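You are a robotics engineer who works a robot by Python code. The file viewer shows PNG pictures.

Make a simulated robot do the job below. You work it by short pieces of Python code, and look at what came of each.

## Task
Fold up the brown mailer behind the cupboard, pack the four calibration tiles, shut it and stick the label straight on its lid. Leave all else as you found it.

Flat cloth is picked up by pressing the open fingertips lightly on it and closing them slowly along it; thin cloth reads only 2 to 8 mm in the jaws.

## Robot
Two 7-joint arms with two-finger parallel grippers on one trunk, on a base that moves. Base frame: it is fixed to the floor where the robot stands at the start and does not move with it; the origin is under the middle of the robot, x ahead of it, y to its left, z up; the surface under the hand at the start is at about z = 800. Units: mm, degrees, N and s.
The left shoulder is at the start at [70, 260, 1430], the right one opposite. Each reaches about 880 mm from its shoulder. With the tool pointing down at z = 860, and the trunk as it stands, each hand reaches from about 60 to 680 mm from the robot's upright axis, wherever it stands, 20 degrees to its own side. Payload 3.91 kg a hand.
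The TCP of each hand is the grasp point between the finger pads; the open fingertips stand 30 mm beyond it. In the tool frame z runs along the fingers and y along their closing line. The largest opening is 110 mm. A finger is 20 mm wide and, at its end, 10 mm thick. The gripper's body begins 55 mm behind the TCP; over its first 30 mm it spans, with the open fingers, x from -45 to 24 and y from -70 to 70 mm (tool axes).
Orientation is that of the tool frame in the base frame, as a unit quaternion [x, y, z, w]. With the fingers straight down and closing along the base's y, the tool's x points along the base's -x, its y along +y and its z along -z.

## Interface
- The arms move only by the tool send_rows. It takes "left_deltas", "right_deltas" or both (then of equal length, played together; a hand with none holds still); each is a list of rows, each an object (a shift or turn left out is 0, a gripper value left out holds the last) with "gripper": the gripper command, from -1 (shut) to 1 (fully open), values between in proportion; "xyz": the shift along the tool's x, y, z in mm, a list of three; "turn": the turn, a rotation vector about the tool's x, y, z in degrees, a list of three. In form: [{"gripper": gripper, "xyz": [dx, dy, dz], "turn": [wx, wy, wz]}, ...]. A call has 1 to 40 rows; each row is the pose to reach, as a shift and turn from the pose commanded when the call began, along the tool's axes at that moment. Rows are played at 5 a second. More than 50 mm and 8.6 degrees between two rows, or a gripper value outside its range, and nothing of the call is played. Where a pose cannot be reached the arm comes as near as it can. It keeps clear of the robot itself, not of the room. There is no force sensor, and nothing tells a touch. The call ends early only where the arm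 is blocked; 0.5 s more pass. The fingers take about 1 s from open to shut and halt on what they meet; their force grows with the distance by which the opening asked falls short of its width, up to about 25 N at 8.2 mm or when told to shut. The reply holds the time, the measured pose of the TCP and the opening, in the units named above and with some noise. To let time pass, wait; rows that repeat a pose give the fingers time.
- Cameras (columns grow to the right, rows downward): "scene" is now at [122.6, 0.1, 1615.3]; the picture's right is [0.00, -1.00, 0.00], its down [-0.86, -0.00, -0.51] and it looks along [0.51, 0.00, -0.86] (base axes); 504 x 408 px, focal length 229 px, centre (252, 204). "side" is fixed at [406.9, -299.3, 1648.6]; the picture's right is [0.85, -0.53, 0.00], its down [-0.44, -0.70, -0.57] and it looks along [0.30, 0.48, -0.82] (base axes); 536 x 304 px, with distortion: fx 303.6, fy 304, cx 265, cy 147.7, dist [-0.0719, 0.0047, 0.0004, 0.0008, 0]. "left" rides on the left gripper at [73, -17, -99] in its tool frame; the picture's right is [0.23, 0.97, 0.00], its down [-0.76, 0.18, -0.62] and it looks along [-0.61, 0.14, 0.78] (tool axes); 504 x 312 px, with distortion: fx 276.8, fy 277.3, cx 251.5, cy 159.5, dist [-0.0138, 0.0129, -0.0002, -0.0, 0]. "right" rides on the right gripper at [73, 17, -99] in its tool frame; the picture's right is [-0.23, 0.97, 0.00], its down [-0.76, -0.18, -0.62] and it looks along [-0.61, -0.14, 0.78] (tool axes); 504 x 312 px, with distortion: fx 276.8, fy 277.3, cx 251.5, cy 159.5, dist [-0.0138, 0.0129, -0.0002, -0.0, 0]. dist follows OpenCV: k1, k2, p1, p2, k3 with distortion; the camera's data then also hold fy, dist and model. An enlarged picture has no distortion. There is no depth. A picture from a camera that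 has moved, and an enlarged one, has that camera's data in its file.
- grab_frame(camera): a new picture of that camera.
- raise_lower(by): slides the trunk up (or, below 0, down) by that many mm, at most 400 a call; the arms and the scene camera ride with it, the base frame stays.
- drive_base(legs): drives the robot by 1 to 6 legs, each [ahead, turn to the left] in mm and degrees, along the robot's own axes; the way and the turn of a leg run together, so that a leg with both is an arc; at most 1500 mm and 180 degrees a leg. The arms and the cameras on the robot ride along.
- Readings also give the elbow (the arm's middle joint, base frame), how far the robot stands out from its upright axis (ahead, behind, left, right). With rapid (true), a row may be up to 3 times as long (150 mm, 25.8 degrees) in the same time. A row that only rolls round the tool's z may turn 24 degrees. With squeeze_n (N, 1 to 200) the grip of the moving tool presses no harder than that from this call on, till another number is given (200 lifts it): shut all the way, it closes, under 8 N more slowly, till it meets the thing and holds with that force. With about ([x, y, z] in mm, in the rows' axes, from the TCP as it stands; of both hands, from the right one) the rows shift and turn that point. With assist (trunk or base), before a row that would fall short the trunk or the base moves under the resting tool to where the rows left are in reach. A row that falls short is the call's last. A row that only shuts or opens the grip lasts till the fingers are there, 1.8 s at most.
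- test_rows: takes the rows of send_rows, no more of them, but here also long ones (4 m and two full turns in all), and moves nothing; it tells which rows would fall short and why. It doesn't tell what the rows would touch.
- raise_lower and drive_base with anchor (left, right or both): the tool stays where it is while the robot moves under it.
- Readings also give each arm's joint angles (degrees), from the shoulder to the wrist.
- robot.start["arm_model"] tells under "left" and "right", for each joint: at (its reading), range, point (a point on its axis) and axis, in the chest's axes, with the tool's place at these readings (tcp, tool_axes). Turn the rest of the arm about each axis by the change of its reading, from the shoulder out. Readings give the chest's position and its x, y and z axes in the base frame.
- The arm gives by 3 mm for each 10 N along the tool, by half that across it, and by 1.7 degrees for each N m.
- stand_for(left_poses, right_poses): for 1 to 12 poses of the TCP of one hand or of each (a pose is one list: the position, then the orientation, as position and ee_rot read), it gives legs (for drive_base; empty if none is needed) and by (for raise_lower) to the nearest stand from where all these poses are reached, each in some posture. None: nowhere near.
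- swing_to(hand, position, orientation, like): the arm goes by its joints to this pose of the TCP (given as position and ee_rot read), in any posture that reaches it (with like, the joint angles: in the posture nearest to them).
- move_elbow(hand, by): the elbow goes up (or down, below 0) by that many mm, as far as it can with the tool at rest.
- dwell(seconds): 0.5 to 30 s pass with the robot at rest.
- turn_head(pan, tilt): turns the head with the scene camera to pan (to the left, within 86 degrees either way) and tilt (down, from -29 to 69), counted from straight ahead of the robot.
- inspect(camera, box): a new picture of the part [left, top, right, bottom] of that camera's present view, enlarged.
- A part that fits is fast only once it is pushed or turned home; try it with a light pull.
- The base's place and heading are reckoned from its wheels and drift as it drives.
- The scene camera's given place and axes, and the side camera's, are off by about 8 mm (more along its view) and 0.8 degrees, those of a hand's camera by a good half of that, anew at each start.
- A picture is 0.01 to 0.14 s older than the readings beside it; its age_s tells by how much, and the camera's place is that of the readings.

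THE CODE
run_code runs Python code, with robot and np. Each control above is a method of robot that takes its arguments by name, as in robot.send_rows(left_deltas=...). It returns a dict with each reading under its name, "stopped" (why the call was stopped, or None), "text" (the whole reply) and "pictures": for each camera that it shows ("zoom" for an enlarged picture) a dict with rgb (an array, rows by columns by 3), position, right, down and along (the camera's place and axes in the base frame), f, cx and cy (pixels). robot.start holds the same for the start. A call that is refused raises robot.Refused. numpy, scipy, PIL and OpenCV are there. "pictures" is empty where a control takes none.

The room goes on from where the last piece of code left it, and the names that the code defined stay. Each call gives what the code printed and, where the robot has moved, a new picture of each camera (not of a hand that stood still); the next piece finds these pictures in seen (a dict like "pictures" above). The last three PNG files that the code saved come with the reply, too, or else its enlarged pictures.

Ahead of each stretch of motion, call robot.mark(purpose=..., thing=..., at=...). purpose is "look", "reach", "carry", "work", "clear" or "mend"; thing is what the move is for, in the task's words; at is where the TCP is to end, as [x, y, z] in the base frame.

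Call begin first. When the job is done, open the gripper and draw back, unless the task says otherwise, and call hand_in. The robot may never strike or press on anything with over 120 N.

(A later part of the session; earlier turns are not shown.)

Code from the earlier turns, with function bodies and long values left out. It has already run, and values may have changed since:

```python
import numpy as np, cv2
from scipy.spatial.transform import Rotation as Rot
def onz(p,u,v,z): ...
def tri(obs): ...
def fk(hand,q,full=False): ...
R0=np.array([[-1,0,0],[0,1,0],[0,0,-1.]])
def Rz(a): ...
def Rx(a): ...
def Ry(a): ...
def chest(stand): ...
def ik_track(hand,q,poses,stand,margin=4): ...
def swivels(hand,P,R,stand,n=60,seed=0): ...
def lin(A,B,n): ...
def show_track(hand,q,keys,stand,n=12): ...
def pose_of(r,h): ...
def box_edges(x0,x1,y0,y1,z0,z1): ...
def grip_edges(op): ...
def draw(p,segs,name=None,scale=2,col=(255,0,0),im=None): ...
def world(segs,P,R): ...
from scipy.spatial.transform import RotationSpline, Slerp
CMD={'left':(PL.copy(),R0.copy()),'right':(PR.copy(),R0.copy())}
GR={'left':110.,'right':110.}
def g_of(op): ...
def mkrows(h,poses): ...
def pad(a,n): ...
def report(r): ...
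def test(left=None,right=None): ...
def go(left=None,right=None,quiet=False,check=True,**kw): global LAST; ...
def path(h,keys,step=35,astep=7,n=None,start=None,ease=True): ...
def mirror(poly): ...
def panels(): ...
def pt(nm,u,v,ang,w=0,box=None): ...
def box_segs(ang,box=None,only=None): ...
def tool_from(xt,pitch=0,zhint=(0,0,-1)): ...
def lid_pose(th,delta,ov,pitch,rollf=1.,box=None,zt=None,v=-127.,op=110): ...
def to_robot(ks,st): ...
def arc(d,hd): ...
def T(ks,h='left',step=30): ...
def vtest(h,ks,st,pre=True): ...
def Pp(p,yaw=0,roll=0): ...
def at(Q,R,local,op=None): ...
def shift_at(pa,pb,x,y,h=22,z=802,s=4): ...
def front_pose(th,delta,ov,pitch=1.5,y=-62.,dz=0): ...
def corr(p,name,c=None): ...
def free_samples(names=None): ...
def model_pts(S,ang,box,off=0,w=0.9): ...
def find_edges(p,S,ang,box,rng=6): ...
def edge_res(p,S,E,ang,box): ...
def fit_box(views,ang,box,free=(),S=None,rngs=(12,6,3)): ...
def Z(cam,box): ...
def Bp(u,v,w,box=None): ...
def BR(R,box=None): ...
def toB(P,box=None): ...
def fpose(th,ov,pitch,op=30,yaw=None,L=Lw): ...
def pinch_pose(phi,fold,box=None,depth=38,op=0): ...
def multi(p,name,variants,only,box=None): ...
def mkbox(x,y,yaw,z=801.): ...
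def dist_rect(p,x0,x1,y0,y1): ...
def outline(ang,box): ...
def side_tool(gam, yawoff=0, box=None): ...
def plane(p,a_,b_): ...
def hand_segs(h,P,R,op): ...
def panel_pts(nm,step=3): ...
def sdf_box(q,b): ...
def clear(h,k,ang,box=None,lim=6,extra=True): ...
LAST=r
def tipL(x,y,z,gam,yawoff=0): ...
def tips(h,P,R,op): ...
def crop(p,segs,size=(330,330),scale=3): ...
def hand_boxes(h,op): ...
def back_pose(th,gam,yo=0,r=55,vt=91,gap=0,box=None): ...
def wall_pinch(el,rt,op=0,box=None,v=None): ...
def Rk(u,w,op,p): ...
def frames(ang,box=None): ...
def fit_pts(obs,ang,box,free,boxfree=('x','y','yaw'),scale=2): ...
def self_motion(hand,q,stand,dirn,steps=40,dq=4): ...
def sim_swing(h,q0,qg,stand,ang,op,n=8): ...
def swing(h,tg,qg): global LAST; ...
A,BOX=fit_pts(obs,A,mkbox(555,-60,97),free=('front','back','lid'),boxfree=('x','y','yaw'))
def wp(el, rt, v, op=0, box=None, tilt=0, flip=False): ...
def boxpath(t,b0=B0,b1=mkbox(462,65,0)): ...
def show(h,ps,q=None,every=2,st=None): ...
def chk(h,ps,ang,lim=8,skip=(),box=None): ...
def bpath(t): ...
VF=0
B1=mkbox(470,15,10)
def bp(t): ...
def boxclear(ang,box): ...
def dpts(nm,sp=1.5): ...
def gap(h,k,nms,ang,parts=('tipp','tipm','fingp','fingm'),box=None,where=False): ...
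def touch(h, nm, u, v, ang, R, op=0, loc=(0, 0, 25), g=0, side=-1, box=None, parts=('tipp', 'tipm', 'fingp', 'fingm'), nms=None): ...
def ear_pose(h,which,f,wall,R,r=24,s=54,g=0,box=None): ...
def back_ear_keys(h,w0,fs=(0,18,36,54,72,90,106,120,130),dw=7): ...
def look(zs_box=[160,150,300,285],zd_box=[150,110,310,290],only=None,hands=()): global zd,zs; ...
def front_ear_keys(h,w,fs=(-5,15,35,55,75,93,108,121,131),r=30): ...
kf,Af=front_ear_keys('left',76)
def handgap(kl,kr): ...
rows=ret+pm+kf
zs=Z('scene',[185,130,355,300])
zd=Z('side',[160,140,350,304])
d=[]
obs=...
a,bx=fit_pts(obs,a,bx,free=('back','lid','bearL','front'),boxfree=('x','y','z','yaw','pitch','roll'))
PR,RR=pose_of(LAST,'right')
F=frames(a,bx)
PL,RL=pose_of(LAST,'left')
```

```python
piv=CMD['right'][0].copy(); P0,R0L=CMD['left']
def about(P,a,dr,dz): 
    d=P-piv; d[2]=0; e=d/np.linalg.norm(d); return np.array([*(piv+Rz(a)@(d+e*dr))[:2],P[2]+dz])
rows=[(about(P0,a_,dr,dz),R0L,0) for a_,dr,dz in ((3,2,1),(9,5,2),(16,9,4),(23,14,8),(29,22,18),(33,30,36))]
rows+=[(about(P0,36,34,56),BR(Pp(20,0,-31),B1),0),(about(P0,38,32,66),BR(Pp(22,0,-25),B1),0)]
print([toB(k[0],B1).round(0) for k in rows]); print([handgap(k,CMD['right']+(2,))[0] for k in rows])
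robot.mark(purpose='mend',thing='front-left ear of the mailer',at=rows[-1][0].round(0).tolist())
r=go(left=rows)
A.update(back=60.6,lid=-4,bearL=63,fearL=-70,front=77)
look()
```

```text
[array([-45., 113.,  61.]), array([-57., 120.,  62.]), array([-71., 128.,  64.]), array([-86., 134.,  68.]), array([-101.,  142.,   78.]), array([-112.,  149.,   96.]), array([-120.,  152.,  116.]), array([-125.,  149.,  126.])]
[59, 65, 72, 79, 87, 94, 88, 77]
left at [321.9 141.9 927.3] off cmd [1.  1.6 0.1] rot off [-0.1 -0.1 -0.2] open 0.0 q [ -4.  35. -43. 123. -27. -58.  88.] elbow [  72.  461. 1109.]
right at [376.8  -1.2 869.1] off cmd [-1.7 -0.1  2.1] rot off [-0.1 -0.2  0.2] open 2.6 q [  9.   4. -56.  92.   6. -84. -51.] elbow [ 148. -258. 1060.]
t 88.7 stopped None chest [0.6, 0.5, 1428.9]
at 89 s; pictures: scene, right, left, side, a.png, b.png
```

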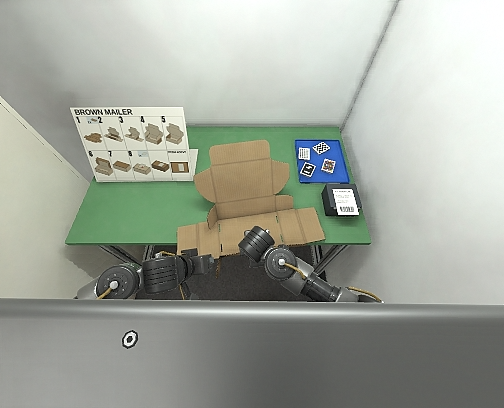

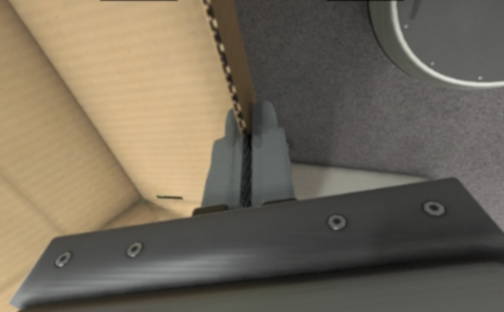

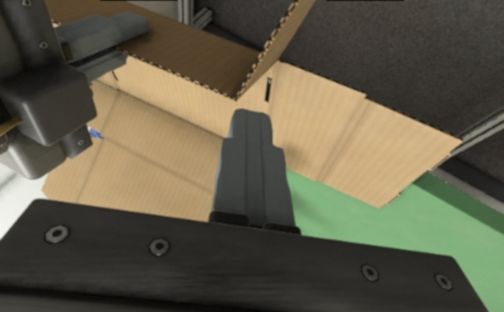

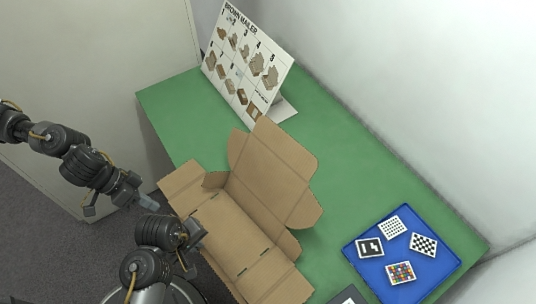

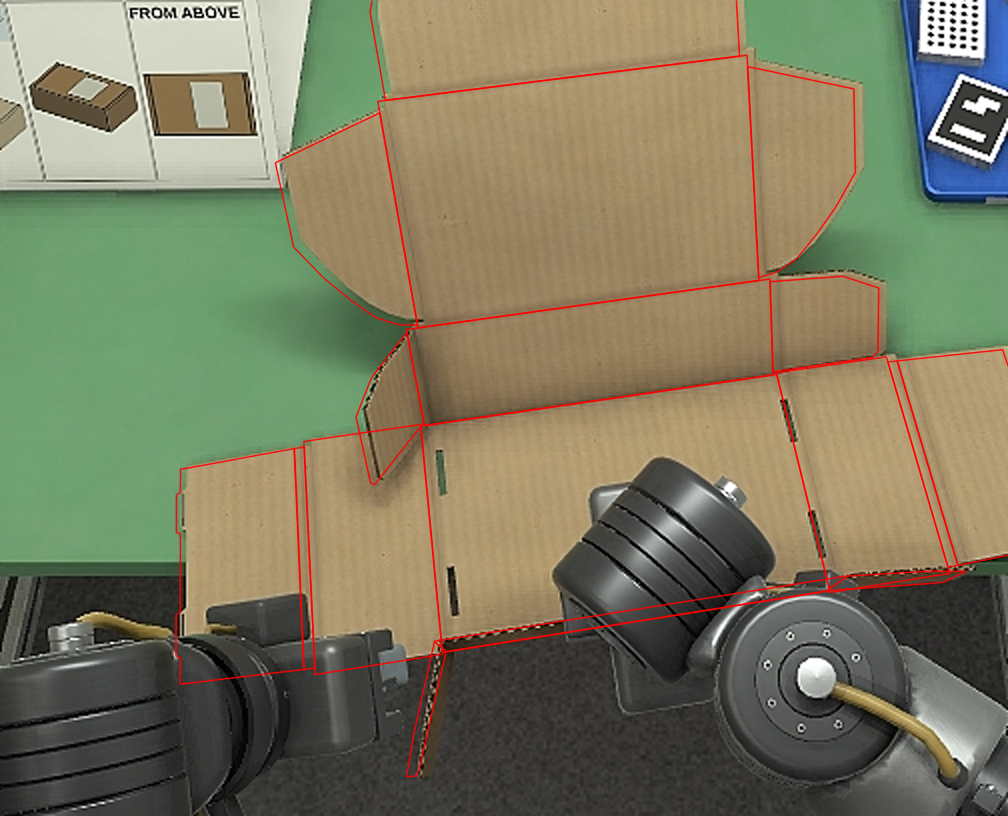

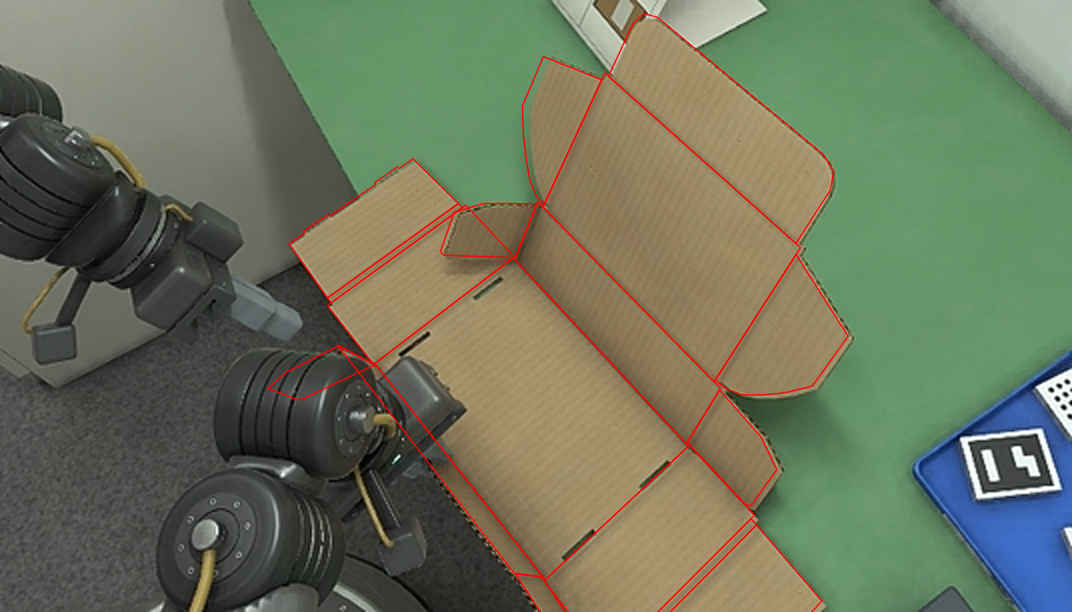

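```python
def dense(h,rows,tau=0.0,sub=5,start=None):
    s0=start or (CMD[h][0],CMD[h][1],GR[h]); K=[s0]+list(rows)+[rows[-1]]*(3 if tau else 0)
    T=np.arange(len(K)); ts=np.arange(0,len(K)-1+1e-9,1/sub)
    P=np.stack([np.interp(ts,T,[k[0][i] for k in K]) for i in range(3)],1); Rs=Slerp(T,Rot.from_matrix(np.array([k[1] for k in K])))(ts); op=np.interp(ts,T,[k[2] for k in K])
    out=[]; p=P[0].copy(); r=Rs[0]; al=1 if not tau else 1-np.exp(-0.2/sub/tau)
    for i,t in enumerate(ts):
        p=p+al*(P[i]-p); r=Rot.from_rotvec(al*(Rs[i]*r.inv()).as_rotvec())*r; out.append((t,(p.copy(),r.as_matrix(),op[i])))
    return out
def dchk(h,rows,ang,lim=8,skip=(),box=None,t0=0,t1=None,start=None):
    res={}
    for tau in (0,0.18):
        for t,k in dense(h,rows,tau,4,start):
            if t<t0 or (t1 is not None and t>t1): continue
            for c in clear(h,k,ang,box=box,lim=lim):
                n,d=c.split()
                if any(s in n for s in skip): continue
                if n not in res or float(d)<res[n][0]: res[n]=(float(d),float(t),tau)
    print(h,'closest (mm,row,lag):',res)
obs=[(zs,'inL',70.5,274.5,184,464),(zs,'base',76.5,119.3,428,422),(zs,'base',76.5,-119.3,782,372),(zs,'outR',77.7,-195.3,892,355),(zs,'outL',77.7,195.3,308,438),(zs,'lid',298,-109.5,755,48),(zs,'flapL',269,174.3,281,160),(zs,'flapR',269,-174.3,861,85),(zs,'bearL',132,189,363,410),(zs,'bearL',83,189,379,480),(zs,'front',-151,116.8,441,639),(zs,'fearL',-133,189,420,776),
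(zd,'inL',70.5,274.5,415,160),(zd,'inL',-70.5,274.5,293,245),(zd,'flapL',269,174.3,546,58),(zd,'flapR',269,-174.3,853,338),(zd,'bearL',132,189,459,213),(zd,'bearL',83,189,444,254)]
A,BOX=fit_pts(obs,A,B1,free=('back','lid','bearL','front','fearL'),boxfree=('x','y','yaw'))
fs=(-72,-56,-38,-20,-2,16,35,55,75,93,108,121,132); kf=[];Af=[]
for f in fs:
    R=BR(Pp(np.interp(f,[-72,0],[22,18]),0,np.interp(f,[-72,-38,35,75],[-6,-10,-26,-36])))
    k,a,nm=ear_pose('left','front',f,A['front'],R,r=np.interp(f,[0,50],[36,30]),s=np.interp(f,[-72,0,60],[48,46,52])); kf.append(k); Af.append(a)
    w=gap('left',k,[nm],a,where=True); print(f,toB(k[0]).round(0),'r,s',(w[2]*[-1,1]-[76.5,116.8]).round(0),w[3],handgap(k,CMD['right']+(2,)))
RB=Rz(BOX['yaw']); R_=kf[0][1]
pre=[(kf[0][0]+RB@[0,-12,62],R_,0),(kf[0][0]+RB@[0,-15,20],R_,0),(kf[0][0]+RB@[0,-11,2],R_,0)]
p1=path('left',pre,step=24)
print([handgap(k,CMD['right']+(2,)) for k in p1])
dchk('left',p1,A,lim=12); print(len(p1),test(left=p1+kf)); show('left',p1+kf,every=4)
```

```text
{'x': np.float64(472.2), 'y': np.float64(11.3), 'yaw': np.float64(10.0), 'back': np.float64(59.7), 'lid': np.float64(-2.1), 'bearL': np.float64(64.0), 'front': np.float64(75.9), 'fearL': np.float64(-72.9)} res [2. 2. 1. 1. 2. 5. 1. 1. 1. 2. 1. 1. 1. 1. 1. 1. 1. 1.]
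-72 [-145.  115.   45.] r,s [70. 48.] fingp (27, 'house', 'sidebox')
-56 [-144.  130.   46.] r,s [68. 52.] fingp (39, 'house', 'sidebox')
-38 [-137.  146.   47.] r,s [64. 57.] fingp (54, 'house', 'sidebox')
-20 [-124.  161.   50.] r,s [60. 63.] fingp (72, 'house', 'sidebox')
-2 [-106.  170.   54.] r,s [29. 54.] tipp (85, 'house', 'sidebox')
16 [-92. 176.  55.] r,s [34. 41.] tipm (96, 'house', 'sidebox')
35 [-76. 177.  56.] r,s [32. 47.] tipm (103, 'house', 'sidebox')
55 [-58. 172.  58.] r,s [32. 53.] tipm (104, 'house', 'sidebox')
75 [-45. 158.  60.] r,s [32. 59.] tipm (98, 'house', 'sidebox')
93 [-39. 141.  61.] r,s [30. 44.] tipm (80, 'house', 'sidebox')
108 [-38. 129.  61.] r,s [30. 47.] tipm (69, 'house', 'sidebox')
121 [-39. 118.  61.] r,s [30. 50.] tipm (58, 'house', 'sidebox')
132 [-43. 108.  60.] r,s [32. 51.] tipm (49, 'house', 'sidebox')
[(55, 'house', 'j6'), (32, 'house', 'j6'), (15, 'house', 'j6'), (7, 'house', 'j6'), (9, 'house', 'sidebox'), (13, 'house', 'wrist'), (19, 'house', 'wrist')]
left closest (mm,row,lag): {'fingp/fearL': (10.0, 7.0, 0)}
7 every row is in reach
   4 [312.  87. 903.] [ 21.  26. -89. 115.  19. -87.  80.] elb [ 199.  399. 1101.] err 0
   8 [310. 100. 846.] [ 17.  27. -88. 106.  18. -76.  79.] elb [ 177.  401. 1094.] err 0
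   12 [339. 161. 855.] [  5.  36. -54. 109. -23. -55.  92.] elb [ 117.  459. 1110.] err 0
   16 [401. 160. 861.] [ 10.  37. -50.  98. -29. -26.  93.] elb [ 145.  469. 1122.] err 0
   20 [412. 111. 861.] [ 12.  31. -51.  96. -29. -31.  93.] elb [ 162.  434. 1105.] err 0
at 89 s; pictures: scene, side
```

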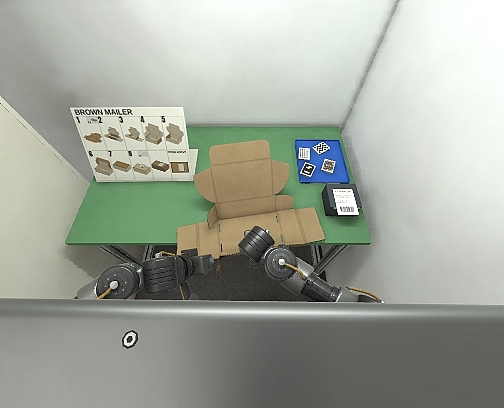

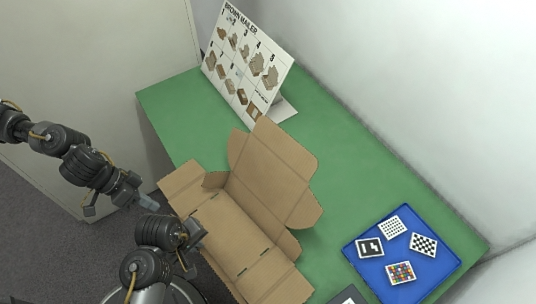

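```python
kf=[];Af=[]
for f in fs:
    R=BR(Pp(np.interp(f,[-72,0],[26,19]),0,np.interp(f,[-72,-20,35,75],[-21,-22,-29,-36])))
    k,a,nm=ear_pose('left','front',f,A['front'],R,r=np.interp(f,[-72,0,50],[40,36,30]),s=np.interp(f,[-72,-38,0,60],[44,38,42,52])); kf.append(k); Af.append(a)
    w=gap('left',k,[nm],a,where=True); print(f,toB(k[0]).round(0),'r,s',(w[2]*[-1,1]-[76.5,116.8]).round(0),w[3],w[4].round(0),handgap(k,CMD['right']+(2,)))
R_=kf[0][1]; zt=R_[:,2]
pre=[(kf[0][0]+RB@[0,-13,0]-zt*60,R_,0),(kf[0][0]+RB@[0,-15,0]-zt*22,R_,0),(kf[0][0]+RB@[0,-11,0]-zt*2,R_,0)]
p1=path('left',pre,step=24)
print([handgap(k,CMD['right']+(2,)) for k in p1])
dchk('left',p1,A,lim=14); print(len(p1),test(left=p1+kf))
```

```text
-72 [-145.  113.   48.] r,s [70. 48.] fingp [-11.  15. -11.] (40, 'house', 'sidebox')
-56 [-143.  127.   47.] r,s [68. 51.] fingp [-12.  15. -10.] (50, 'house', 'sidebox')
-38 [-135.  142.   48.] r,s [66. 54.] fingp [-12.  15. -10.] (62, 'house', 'sidebox')
-20 [-123.  158.   50.] r,s [62. 61.] fingp [-12.  15.  -7.] (78, 'house', 'sidebox')
-2 [-106.  168.   53.] r,s [29. 48.] tipp [-11.   9.  30.] (91, 'house', 'sidebox')
16 [-93. 175.  54.] r,s [35. 38.] tipm [-11.  -9.  30.] (101, 'house', 'sidebox')
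35 [-77. 177.  55.] r,s [34. 45.] tipm [-11. -10.  30.] (106, 'house', 'sidebox')
55 [-59. 172.  57.] r,s [32. 53.] tipm [-10. -11.  31.] (107, 'house', 'sidebox')
75 [-45. 158.  60.] r,s [32. 59.] tipm [-10. -10.  31.] (98, 'house', 'sidebox')
93 [-39. 141.  61.] r,s [30. 44.] tipm [  9. -10.  31.] (81, 'house', 'sidebox')
108 [-38. 129.  61.] r,s [30. 47.] tipm [ 10. -10.  31.] (69, 'house', 'sidebox')
121 [-39. 118.  61.] r,s [30. 50.] tipm [ 10. -10.  31.] (58, 'house', 'sidebox')
132 [-43. 108.  60.] r,s [30. 53.] tipm [ 10. -10.  31.] (49, 'house', 'sidebox')
[(66, 'house', 'j6'), (54, 'house', 'j6'), (45, 'house', 'j6'), (42, 'house', 'wrist'), (36, 'house', 'wrist'), (33, 'house', 'sidebox')]
left closest (mm,row,lag): {'fingp/fearL': (9.0, 6.0, 0)}
6 every row is in reach
at 89 s; pictures: scene, side
```

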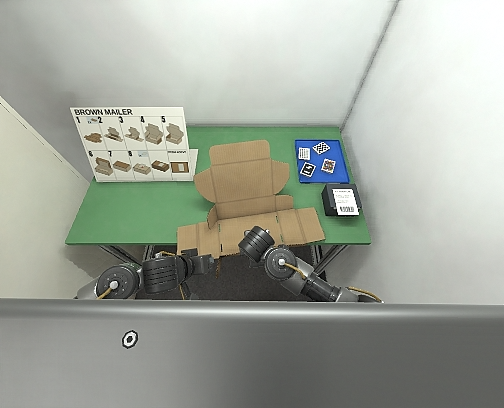

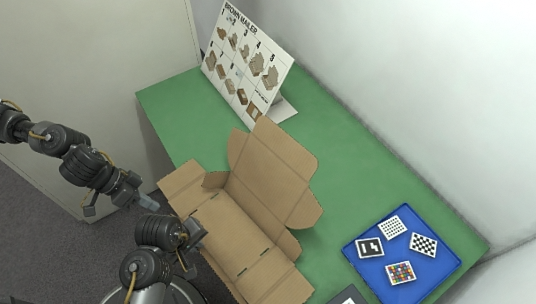

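```python
robot.mark(purpose='mend',thing='front-left ear of the mailer',at=kf[-1][0].round(0).tolist())
r=go(left=p1+kf[:9])
A.update(fearL=75)
look()
```

```text
left at [401.2 158.5 863.8] off cmd [ 0.8 -1.   3.2] rot off [-0.3 -0.1 -0.2] open 0.0 q [  1.  29. -31.  97. -39. -29.  83.] elbow [ 102.  432. 1094.]
right at [377.7  -1.4 867.4] off cmd [-0.8 -0.3  0.4] rot off [ 0.1 -0.2  0.1] open 2.6 q [  9.   4. -56.  92.   6. -84. -51.] elbow [ 145. -258. 1058.]
t 92.1 stopped None chest [0.6, 0.1, 1429.0]
at 92 s; pictures: scene, left, side, a.png, b.png
```

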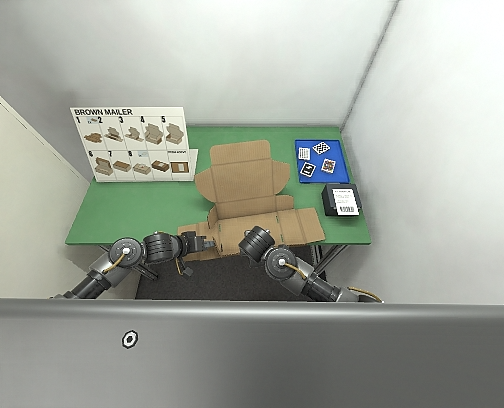

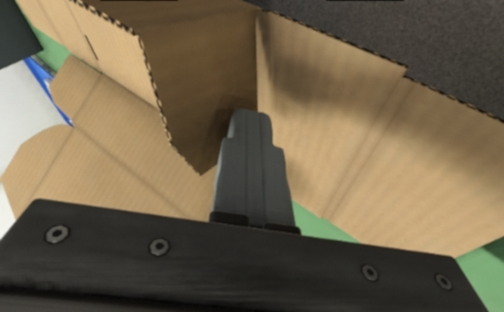

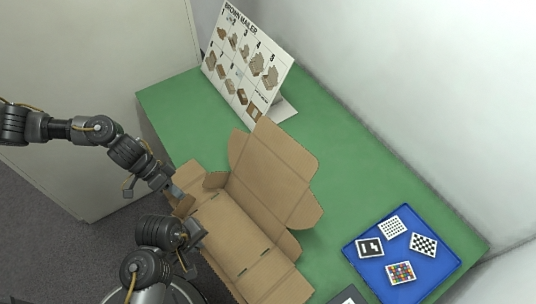

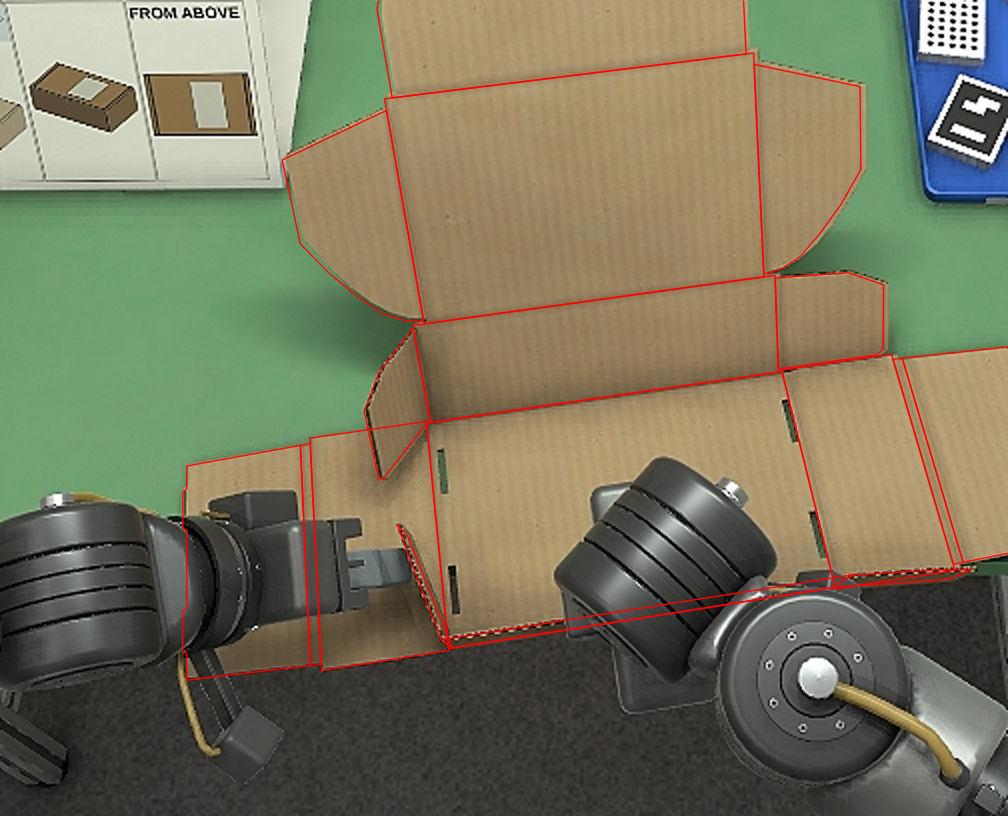

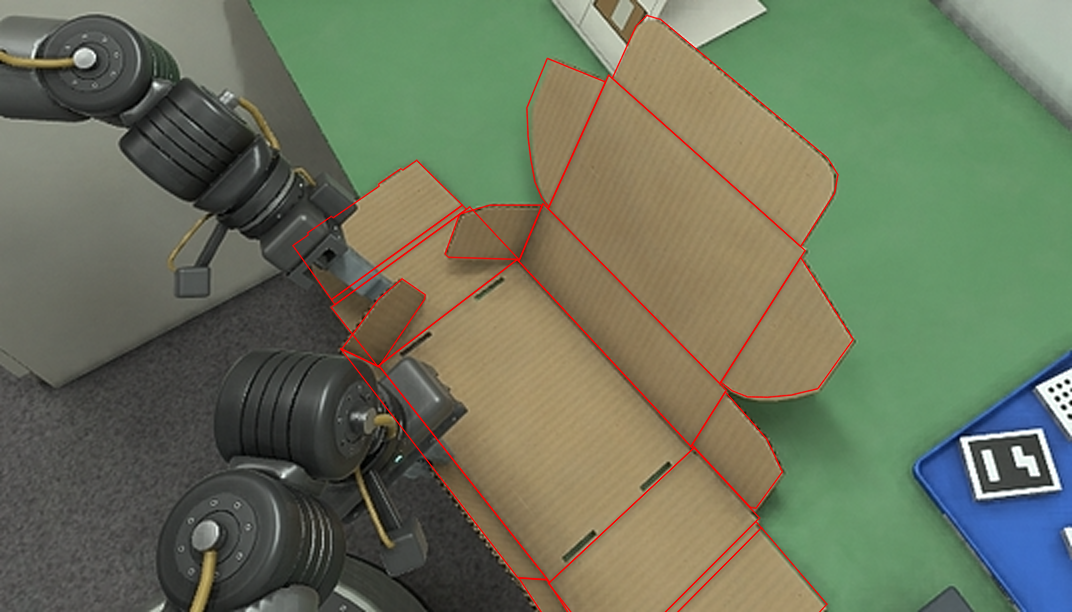

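```python
kf2=kf[9:12]+[ear_pose('left','front',134,A['front'],kf[-1][1],r=30,s=52)[0]]
ret=[ear_pose('left','front',f,A['front'],kf[-1][1],r=31,s=52,g=g)[0] for f,g in ((122,0),(104,1),(84,2))]
def raise_keys(h,ang,ths,r=60,u=-55,pitch=50,roll=15):
    sg=1 if h=='left' else -1; S='L' if sg>0 else 'R'; ks=[];As=[]
    for th in ths:
        a=dict(ang); a['out'+S]=th
        ks.append(touch(h,'out'+S,u,sg*(119.3+r),a,BR(Pp(pitch,0,-sg*roll)))); As.append(a)
    return ks,As
A2=dict(A,fearL=70,front=70)
kr,Ar=raise_keys('left',A2,(0,12,26,40,54,67,79,89,96))
for k,a in zip(kr,Ar):
    w=gap('left',k,['outL'],a,where=True); print(a['outL'],toB(k[0]).round(0),k[0].round(0),w[2].round(0),w[3],[c for c in clear('left',k,a,lim=10) if 'outL' not in c],handgap(k,CMD['right']+(2,))[0])
RB=Rz(BOX['yaw']); Rr=kr[0][1]
mid=[(Bp(-72,182,62),BR(Pp(26,0,-31)),0),(Bp(-128,190,48),BR(Pp(40,0,-22)),0),(kr[0][0]+RB@[-42,3,6],BR(Pp(48,0,-16)),0),(kr[0][0]+RB@[-16,0,-12],Rr,0),(kr[0][0]+RB@[-2,0,-9],Rr,0)]
pm=path('left',mid,start=ret[-1],step=30,ease=False)
dchk('left',pm,A2,lim=14,start=ret[-1],t0=0.7)
rows=kf2+ret+pm+kr; print(len(pm),len(rows),test(left=rows)); show('left',rows,every=5)
```

```text
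0 [-73. 186. -19.] [368. 182. 782.] [-78. 189.] fingm ['fingp/rimL 3', 'fingm/rimL 6', 'fingp/inL 3'] 125
12 [-73. 192.  -6.] [367. 187. 795.] [-78. 182.] fingm ['fingp/rimL 5', 'fingm/rimL 5', 'fingp/inL 6', 'fingm/inL 7'] 124
26 [-73. 194.  12.] [366. 190. 813.] [-78. 190.] fingm ['fingp/rimL 8', 'fingm/rimL 4', 'fingp/inL 8', 'fingm/inL 7'] 119
40 [-73. 190.  32.] [367. 186. 833.] [-76. 195.] fingm ['tipm/rimL 8', 'fingm/rimL 1', 'fingp/inL 10', 'fingm/inL 4'] 109
54 [-73. 179.  51.] [369. 175. 852.] [-69. 195.] fingm ['tipm/rimL 5', 'fingm/rimL -1', 'tipm/inL 7', 'fingm/inL 0'] 93
67 [-73. 164.  64.] [371. 161. 865.] [-71. 195.] fingm ['tipm/rimL 3', 'fingm/rimL -1', 'tipm/inL 4', 'fingm/inL -1'] 76
79 [-73. 150.  72.] [374. 146. 873.] [-48. 184.] tipm ['tipp/fearL 6', 'tipm/fearL -2', 'fingm/fearL 5', 'tipm/rimL 2', 'fingm/rimL -0', 'tipm/inL 4', 'fingm/inL -0'] 61
89 [-73. 139.  75.] [376. 135. 876.] [-49. 182.] tipm ['tipp/fearL -3', 'fingp/fearL 7', 'tipm/fearL -6', 'fingm/fearL -2', 'tipm/rimL 4', 'fingm/rimL 3', 'tipm/inL 6', 'fingm/inL 3'] 50
96 [-73. 132.  77.] [377. 129. 878.] [-60. 172.] tipm ['tipp/fearL -6', 'fingp/fearL 2', 'tipm/fearL -4', 'fingm/fearL -5', 'tipm/rimL 5', 'fingm/rimL 6', 'tipm/inL 9', 'fingm/inL 6'] 43
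left closest (mm,row,lag): {'tipm/fearL': (-3.0, 0.75, 0.18), 'fingp/outL': (8.0, 8.0, 0), 'fingm/outL': (8.0, 8.0, 0), 'fingp/rimL': (11.0, 8.0, 0), 'fingm/rimL': (12.0, 8.0, 0), 'fingp/inL': (11.0, 8.0, 0), 'tipp/fearL': (3.0, 0.75, 0.18), 'fingm/fearL': (7.0, 0.75, 0.18), 'tipp/outL': (13.0, 6.0, 0.18)}
8 24 every row is in reach
   5 [413. 120. 863.] [  3.  25. -33.  95. -38. -34.  82.] elb [ 118.  402. 1081.] err 0
   10 [329. 177. 858.] [-18.  28. -33. 108.  -2. -36.  50.] elb [ -12.  424. 1098.] err 0
   15 [366. 181. 773.] [-15.  14. -36.  81.  21. -13.  28.] elb [  -0.  333. 1064.] err 0
   20 [369. 175. 852.] [-19.  17. -36. 101.  24. -27.  22.] elb [ -23.  352. 1073.] err 0
   24 [377. 129. 878.] [-17.  11. -38. 103.  29. -31.  14.] elb [ -19.  313. 1065.] err 0
at 92 s; pictures: scene, side
```

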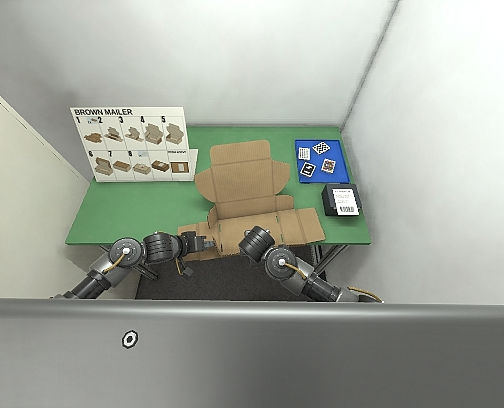

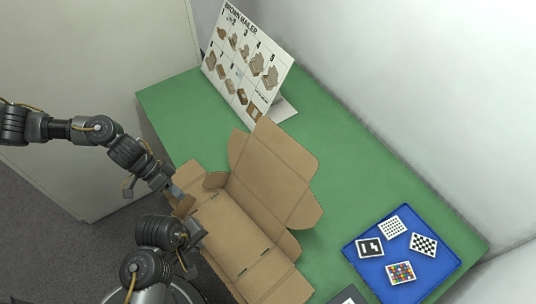

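```python
kr,Ar=raise_keys('left',A2,(0,12,26,40,54,67,79,89,96),r=50)
mid=[(Bp(-72,180,62),BR(Pp(26,0,-31)),0),(Bp(-130,184,50),BR(Pp(40,0,-22)),0),(kr[0][0]+RB@[-44,3,6],BR(Pp(48,0,-16)),0),(kr[0][0]+RB@[-18,0,-13],Rr,0),(kr[0][0]+RB@[-2,0,-9],Rr,0)]
pm=path('left',mid,start=ret[-1],step=30,ease=False)
dchk('left',pm,A2,lim=14,start=ret[-1],t0=1.5)
rows=kf2+ret+pm+kr[:5]
rr=[wp(e,38,VF,0,box=B1) for e in [76]*8+[75,73,71,70]]
robot.mark(purpose='work',thing='front-left ear and left side wall of the mailer',at=kr[4][0].round(0).tolist())
r=go(left=rows,right=rr)
A=dict(A2,outL=54)
look()
```

```text
left closest (mm,row,lag): {'fingp/outL': (8.0, 8.0, 0), 'fingm/outL': (8.0, 8.0, 0), 'fingp/rimL': (11.0, 8.0, 0), 'fingp/inL': (13.0, 8.0, 0), 'tipm/fearL': (9.0, 1.5, 0.18)}
left at [369.7 170.6 844.4] off cmd [ 0.1 -0.3  1.7] rot off [-0.3 -0.2 -0.5] open 0.0 q [-18.  16. -36.  98.  23. -25.  23.] elbow [ -20.  350. 1073.]
right at [372.7  -2.8 866.9] off cmd [ 0.9 -0.5  2. ] rot off [ 0.2 -0.  -0.3] open 2.6 q [ 12.   8. -66.  94.  12. -80. -44.] elbow [ 165. -288. 1066.]
t 96.7 stopped None chest [0.6, -0.7, 1431.3]
at 97 s; pictures: scene, right, left, side, a.png, b.png
```

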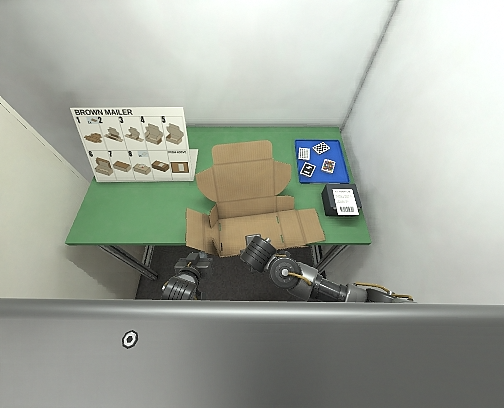

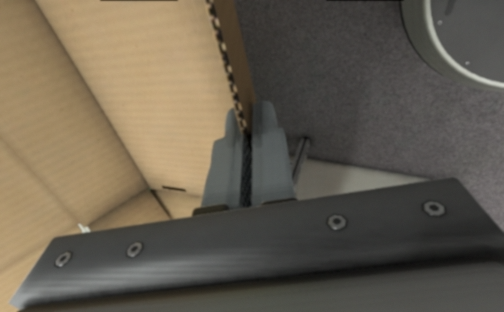

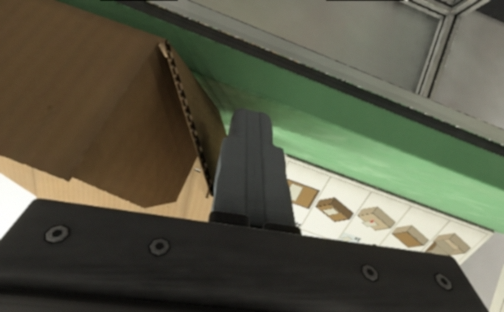

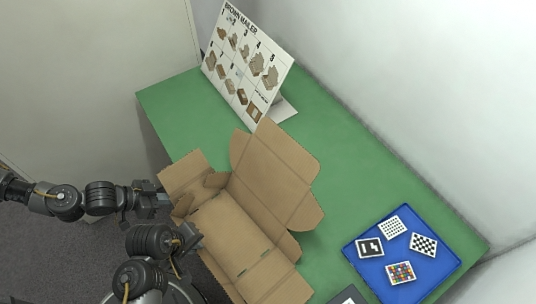

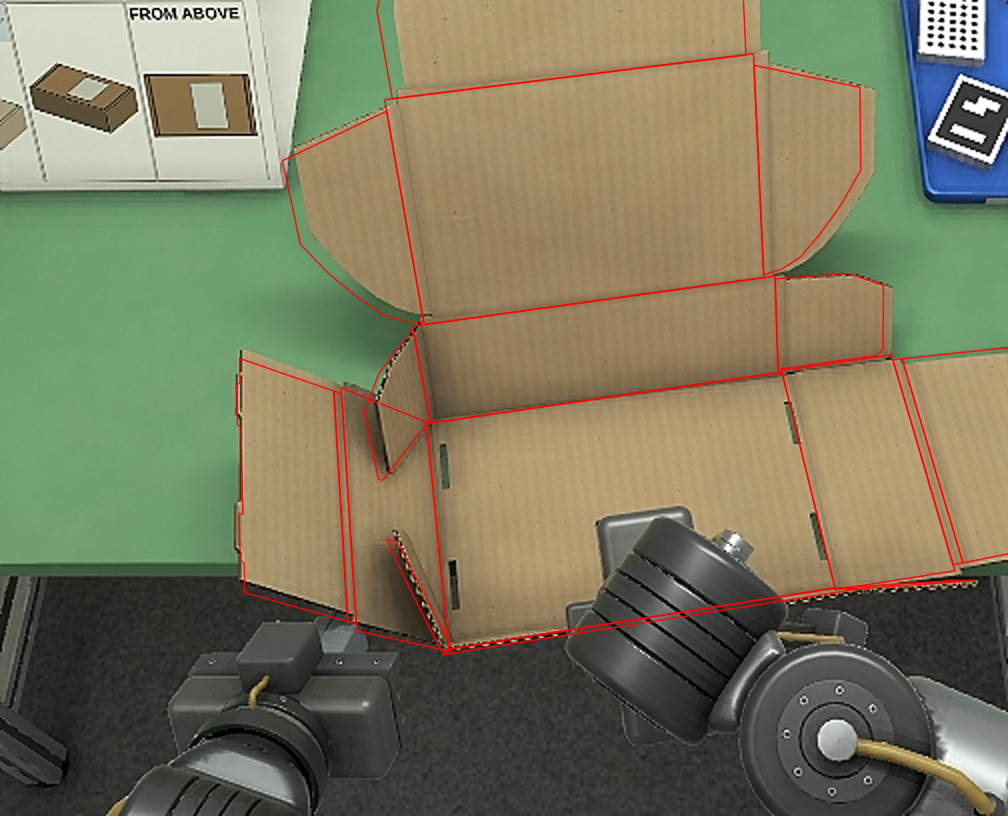

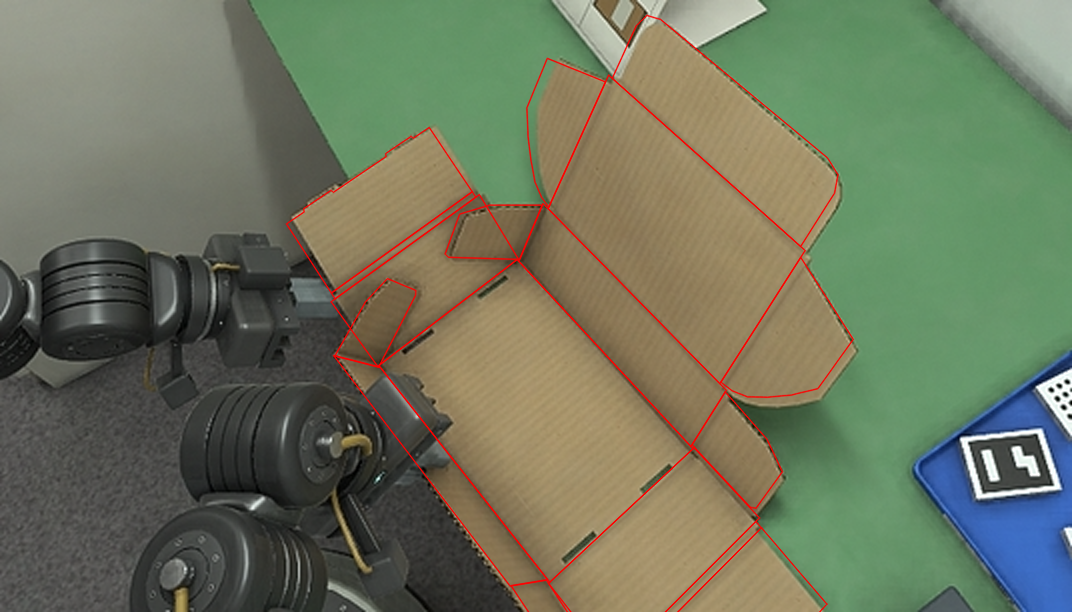

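```python
robot.mark(purpose='work',thing='left side wall of the mailer',at=kr[-1][0].round(0).tolist())
kr2,_=raise_keys('left',A2,(65,77,87,95,99),r=50)
r=go(left=kr2)
A.update(outL=97,fearL=96,bearL=94)
look()
```

```text
left at [378.5 131.6 867.7] off cmd [ 1.3  4.1 -0.2] rot off [ 0.   0.1 -0.2] open 0.0 q [-17.  11. -38. 101.  28. -30.  15.] elbow [ -17.  311. 1064.]
right at [373.2  -4.4 867.7] off cmd [ 1.4 -2.1  2.8] rot off [ 0.4  0.2 -0.5] open 2.6 q [ 12.   8. -66.  94.  12. -80. -44.] elbow [ 160. -289. 1062.]
t 98.1 stopped None chest [0.7, -0.5, 1431.3]
at 98 s; pictures: scene, left, side, a.png, b.png
```

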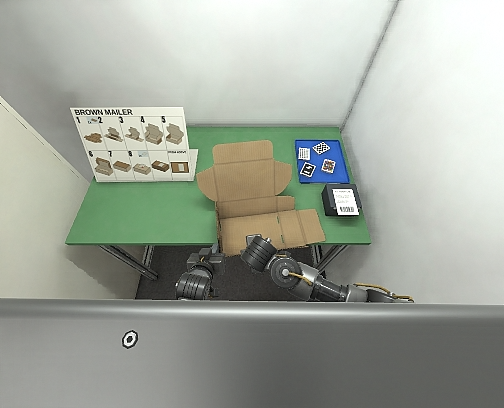

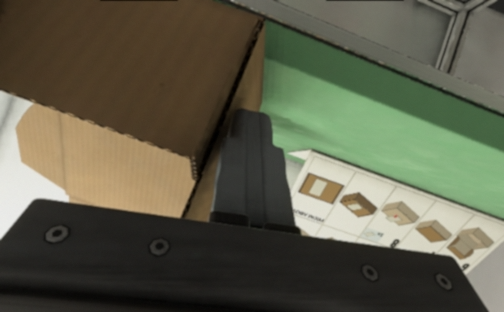

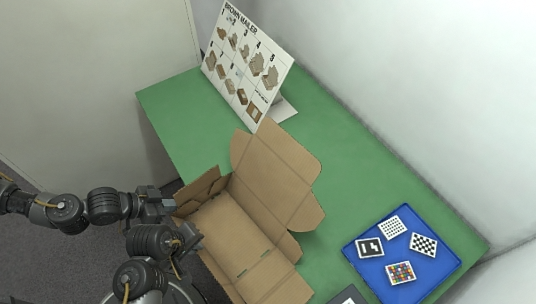

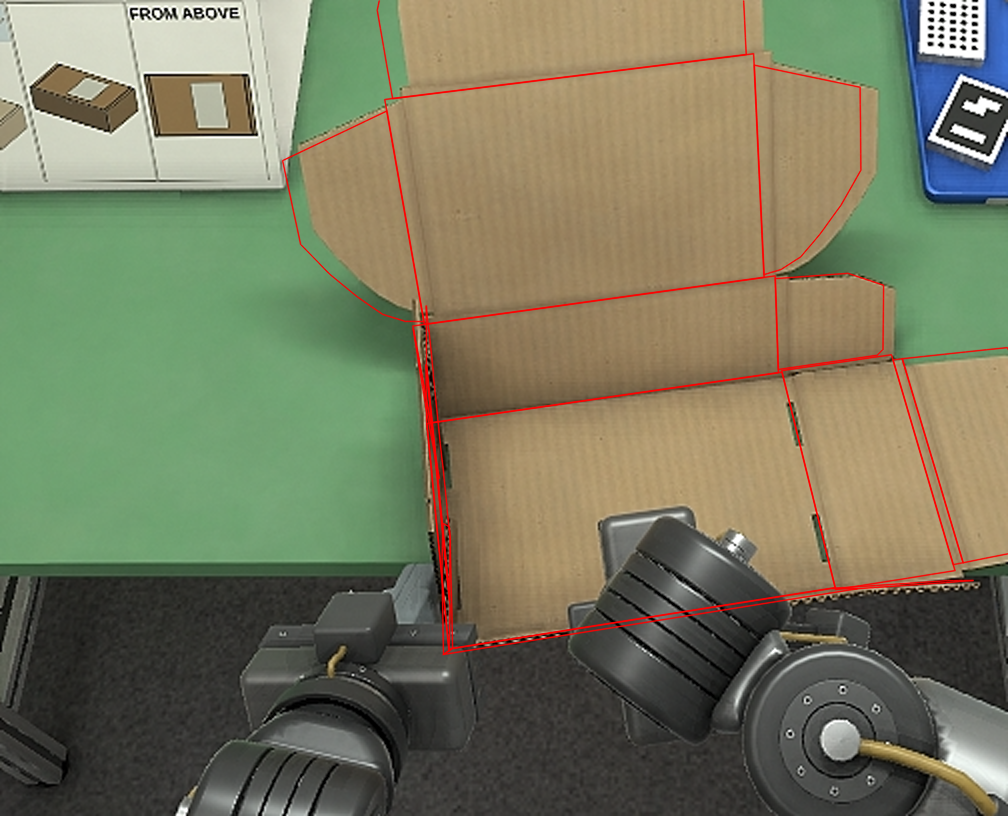

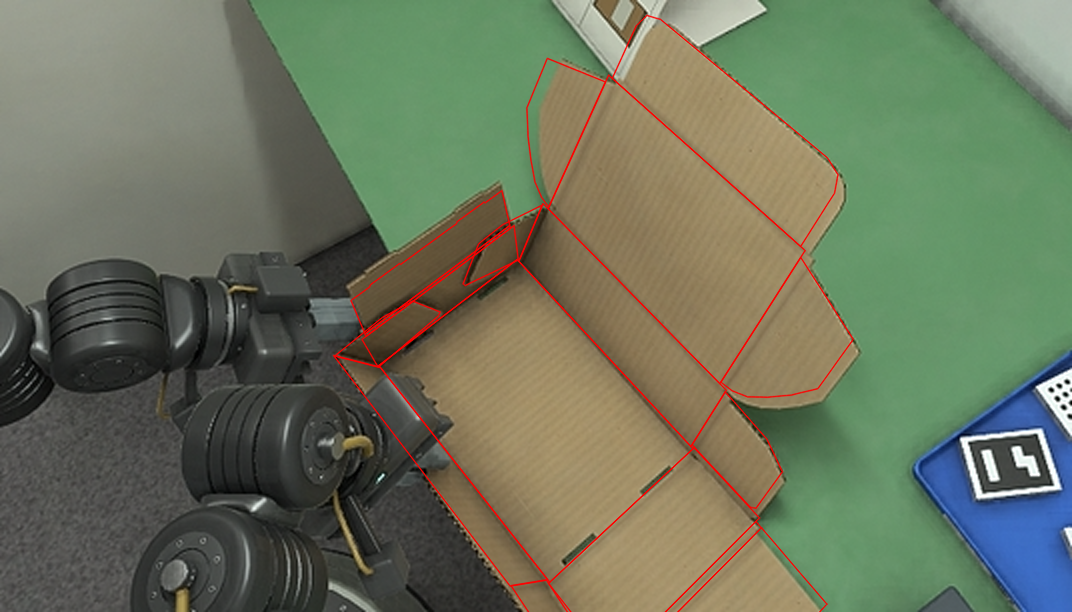

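```python
B2c=mkbox(466,47,-6); B2=mkbox(467.5,42.5,-6)
ra=[raise_keys('left',A2,(th,),r=50)[0][0] for th in (90,76,62,50)]
A3=dict(A,outL=48,fearL=72,bearL=66)
Rh=Rz(-6)@Ry(-9)@Rx(-8)@Rz(-90)@R0
Ph=Bp(20,62,0,B2); Ph[2]=834
zt=Rh[:,2]
mid=[(ra[-1][0]+RB@[-40,6,14],BR(Pp(47,0,-15)),0),(Bp(-125,165,112),BR(Pp(38,-22,-16)),0),(Bp(-40,125,138,B2),Rz(0)@Pp(24,-58,-14),0),(Ph-zt*75,Rh,0),(Ph-zt*10,Rh,0)]
pm=path('left',mid,start=ra[-1],step=34,ease=False)
rowsL=ra+pm; n=len(rowsL)
def bl(t,a=B1,b=B2c): return dict(c=a['c']*(1-t)+b['c']*t,yaw=a['yaw']*(1-t)+b['yaw']*t)
tt=np.clip((np.arange(n)-4)/8,0,1); tt=tt*tt*(3-2*tt)
rowsR=[wp(70,38,VF,0,box=bl(t)) for t in tt]
print(n,test(left=rowsL,right=rowsR)); show('left',rowsL,every=4); show('right',rowsR,every=8)
for i,(k,t) in enumerate(zip(rowsL,tt)):
    if i>=4: print(i+1,k[0].round(0),clear('left',k,A3,box=bl(t,BOX,B2),lim=18),handgap(k,rowsR[i][:2]+(2,)))
print(boxclear(A3,B2))
```

```text
22 every row is in reach
   4 [369. 174. 838.] [-18.  16. -36.  97.  23. -24.  23.] elb [ -20.  347. 1071.] err 0
   8 [321. 153. 909.] [-22.  19. -40. 119.  29. -48.  -2.] elb [ -45.  363. 1083.] err 0
   12 [386. 164. 934.] [ -3.  29. -34. 119. -25. -64.  27.] elb [  77.  426. 1089.] err 0
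   16 [455. 163. 937.] [ 20.  25. -33. 104. -74. -57.  43.] elb [ 212.  404. 1108.] err 0
   20 [483. 114. 908.] [ 36.  17. -50.  83. -79. -52.  28.] elb [ 301.  349. 1142.] err 0
   22 [492. 104. 844.] [ 34.  15. -55.  70. -59. -48.  10.] elb [ 294.  332. 1131.] err 0
   8 [369.  17. 865.] [ 15.   6. -72.  91.  17. -82. -39.] elb [ 179. -270. 1066.] err 0
   16 [367.  57. 865.] [ 19.  -1. -79.  83.  24. -85. -30.] elb [ 197. -222. 1074.] err 0
   22 [367.  57. 865.] [ 19.  -1. -79.  83.  24. -85. -30.] elb [ 197. -222. 1074.] err 0
5 [332. 173. 849.] ['tipp/outL 18', 'tipm/outL 11'] (96, 'house', 'sidebox')
6 [325. 169. 866.] ['tipp/outL 14', 'tipm/outL 14', 'tipp/rimL 18'] (88, 'house', 'sidebox')
7 [322. 160. 890.] [] (70, 'house', 'sidebox')
8 [321. 153. 909.] [] (52, 'house', 'j6')
9 [324. 153. 918.] [] (36, 'house', 'j6')
10 [338. 156. 924.] [] (25, 'house', 'j6')
11 [360. 160. 930.] [] (19, 'house', 'j6')
12 [386. 164. 934.] [] (21, 'house', 'j6')
13 [412. 168. 937.] [] (27, 'house', 'sidebox')
14 [433. 171. 939.] [] (36, 'house', 'j6')
15 [445. 170. 939.] [] (41, 'house', 'j6')
16 [455. 163. 937.] [] (42, 'house', 'j6')
17 [463. 151. 933.] [] (40, 'house', 'j6')
18 [471. 137. 926.] [] (38, 'house', 'j6')
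19 [477. 124. 918.] [] (37, 'house', 'house')
20 [483. 114. 908.] [] (34, 'house', 'house')
21 [488. 108. 884.] [] (30, 'house', 'house')
22 [492. 104. 844.] ['tipp/base 11', 'tipm/base 10', 'tipp/table 13', 'tipm/table 11'] (30, 'house', 'house')
{'disp': 62, 'tray': 160, 'card': 84}
at 98 s; pictures: scene, side
```

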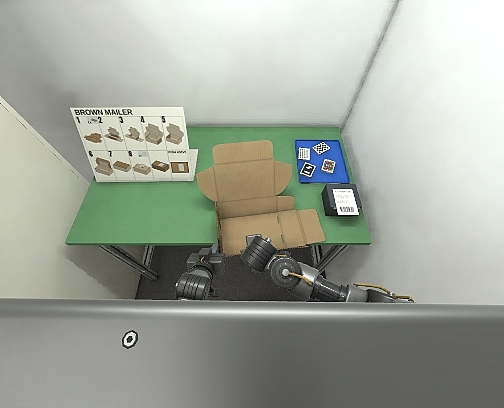

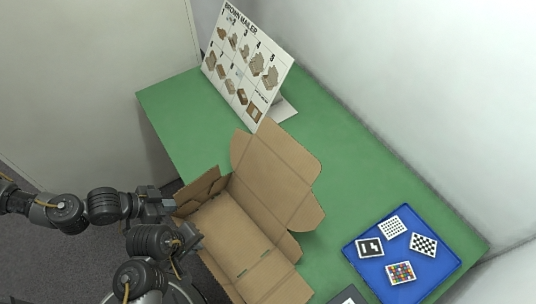

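```python
Ph=Bp(22,66,0,B2); Ph[2]=834; Rh=Rz(-6)@Ry(-9)@Rx(-10)@Rz(-90)@R0; zt=Rh[:,2]
mid=[(ra[-1][0]+RB@[-42,12,12],BR(Pp(47,0,-17)),0),(Bp(-125,195,118),BR(Pp(38,-26,-22)),0),(Bp(-35,140,142,B2),Rz(0)@Pp(24,-62,-18),0),(Ph-zt*80,Rh,0),(Ph-zt*9,Rh,0)]
pm=path('left',mid,start=ra[-1],step=34,ease=False)
rowsL=ra+pm+[(Ph-[0,0,1],Rh,0),(Ph-[0,0,5.5],Rh,0)]; n=len(rowsL)
tt=np.clip((np.arange(n)-4)/8,0,1); tt=tt*tt*(3-2*tt)
rowsR=[wp(70,38,VF,0,box=bl(t)) for t in tt]
print(n,[handgap(k,q[:2]+(2,))[0] for k,q in zip(rowsL,rowsR)])
bad=False
for i,(k,t) in enumerate(zip(rowsL,tt)):
    c=clear('left',k,A3,box=bl(t,BOX,B2),lim=10)
    if 4<=i<n-3 and c: print(i+1,c); bad=True
if not bad:
    robot.mark(purpose='carry',thing='mailer',at=rowsR[-1][0].round(0).tolist())
    r=go(left=rowsL,right=rowsR)
    BOX=dict(B2); A=dict(A3)
    look([160,150,330,290],[140,110,320,304])
```

```text
24 [50, 65, 82, 96, 102, 102, 96, 85, 69, 55, 46, 42, 47, 55, 61, 62, 58, 51, 48, 43, 37, 38, 37, 36]
left at [498.6 105.7 833.5] off cmd [ 2.3 -0.1  5. ] rot off [-0.2 -0.4 -0.5] open 0.0 q [ 37.  16. -62.  67. -54. -40.  10.] elbow [ 305.  337. 1141.]
right at [365.7  58.6 864.1] off cmd [-1.1  1.2 -0.8] rot off [ 0.1 -0.3  0.3] open 2.6 q [ 19.  -1. -79.  83.  24. -85. -29.] elbow [ 197. -225. 1074.]
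t 103.2 stopped None chest [-0.5, 0.6, 1431.6]
at 103 s; pictures: scene, right, left, side, a.png, b.png
```

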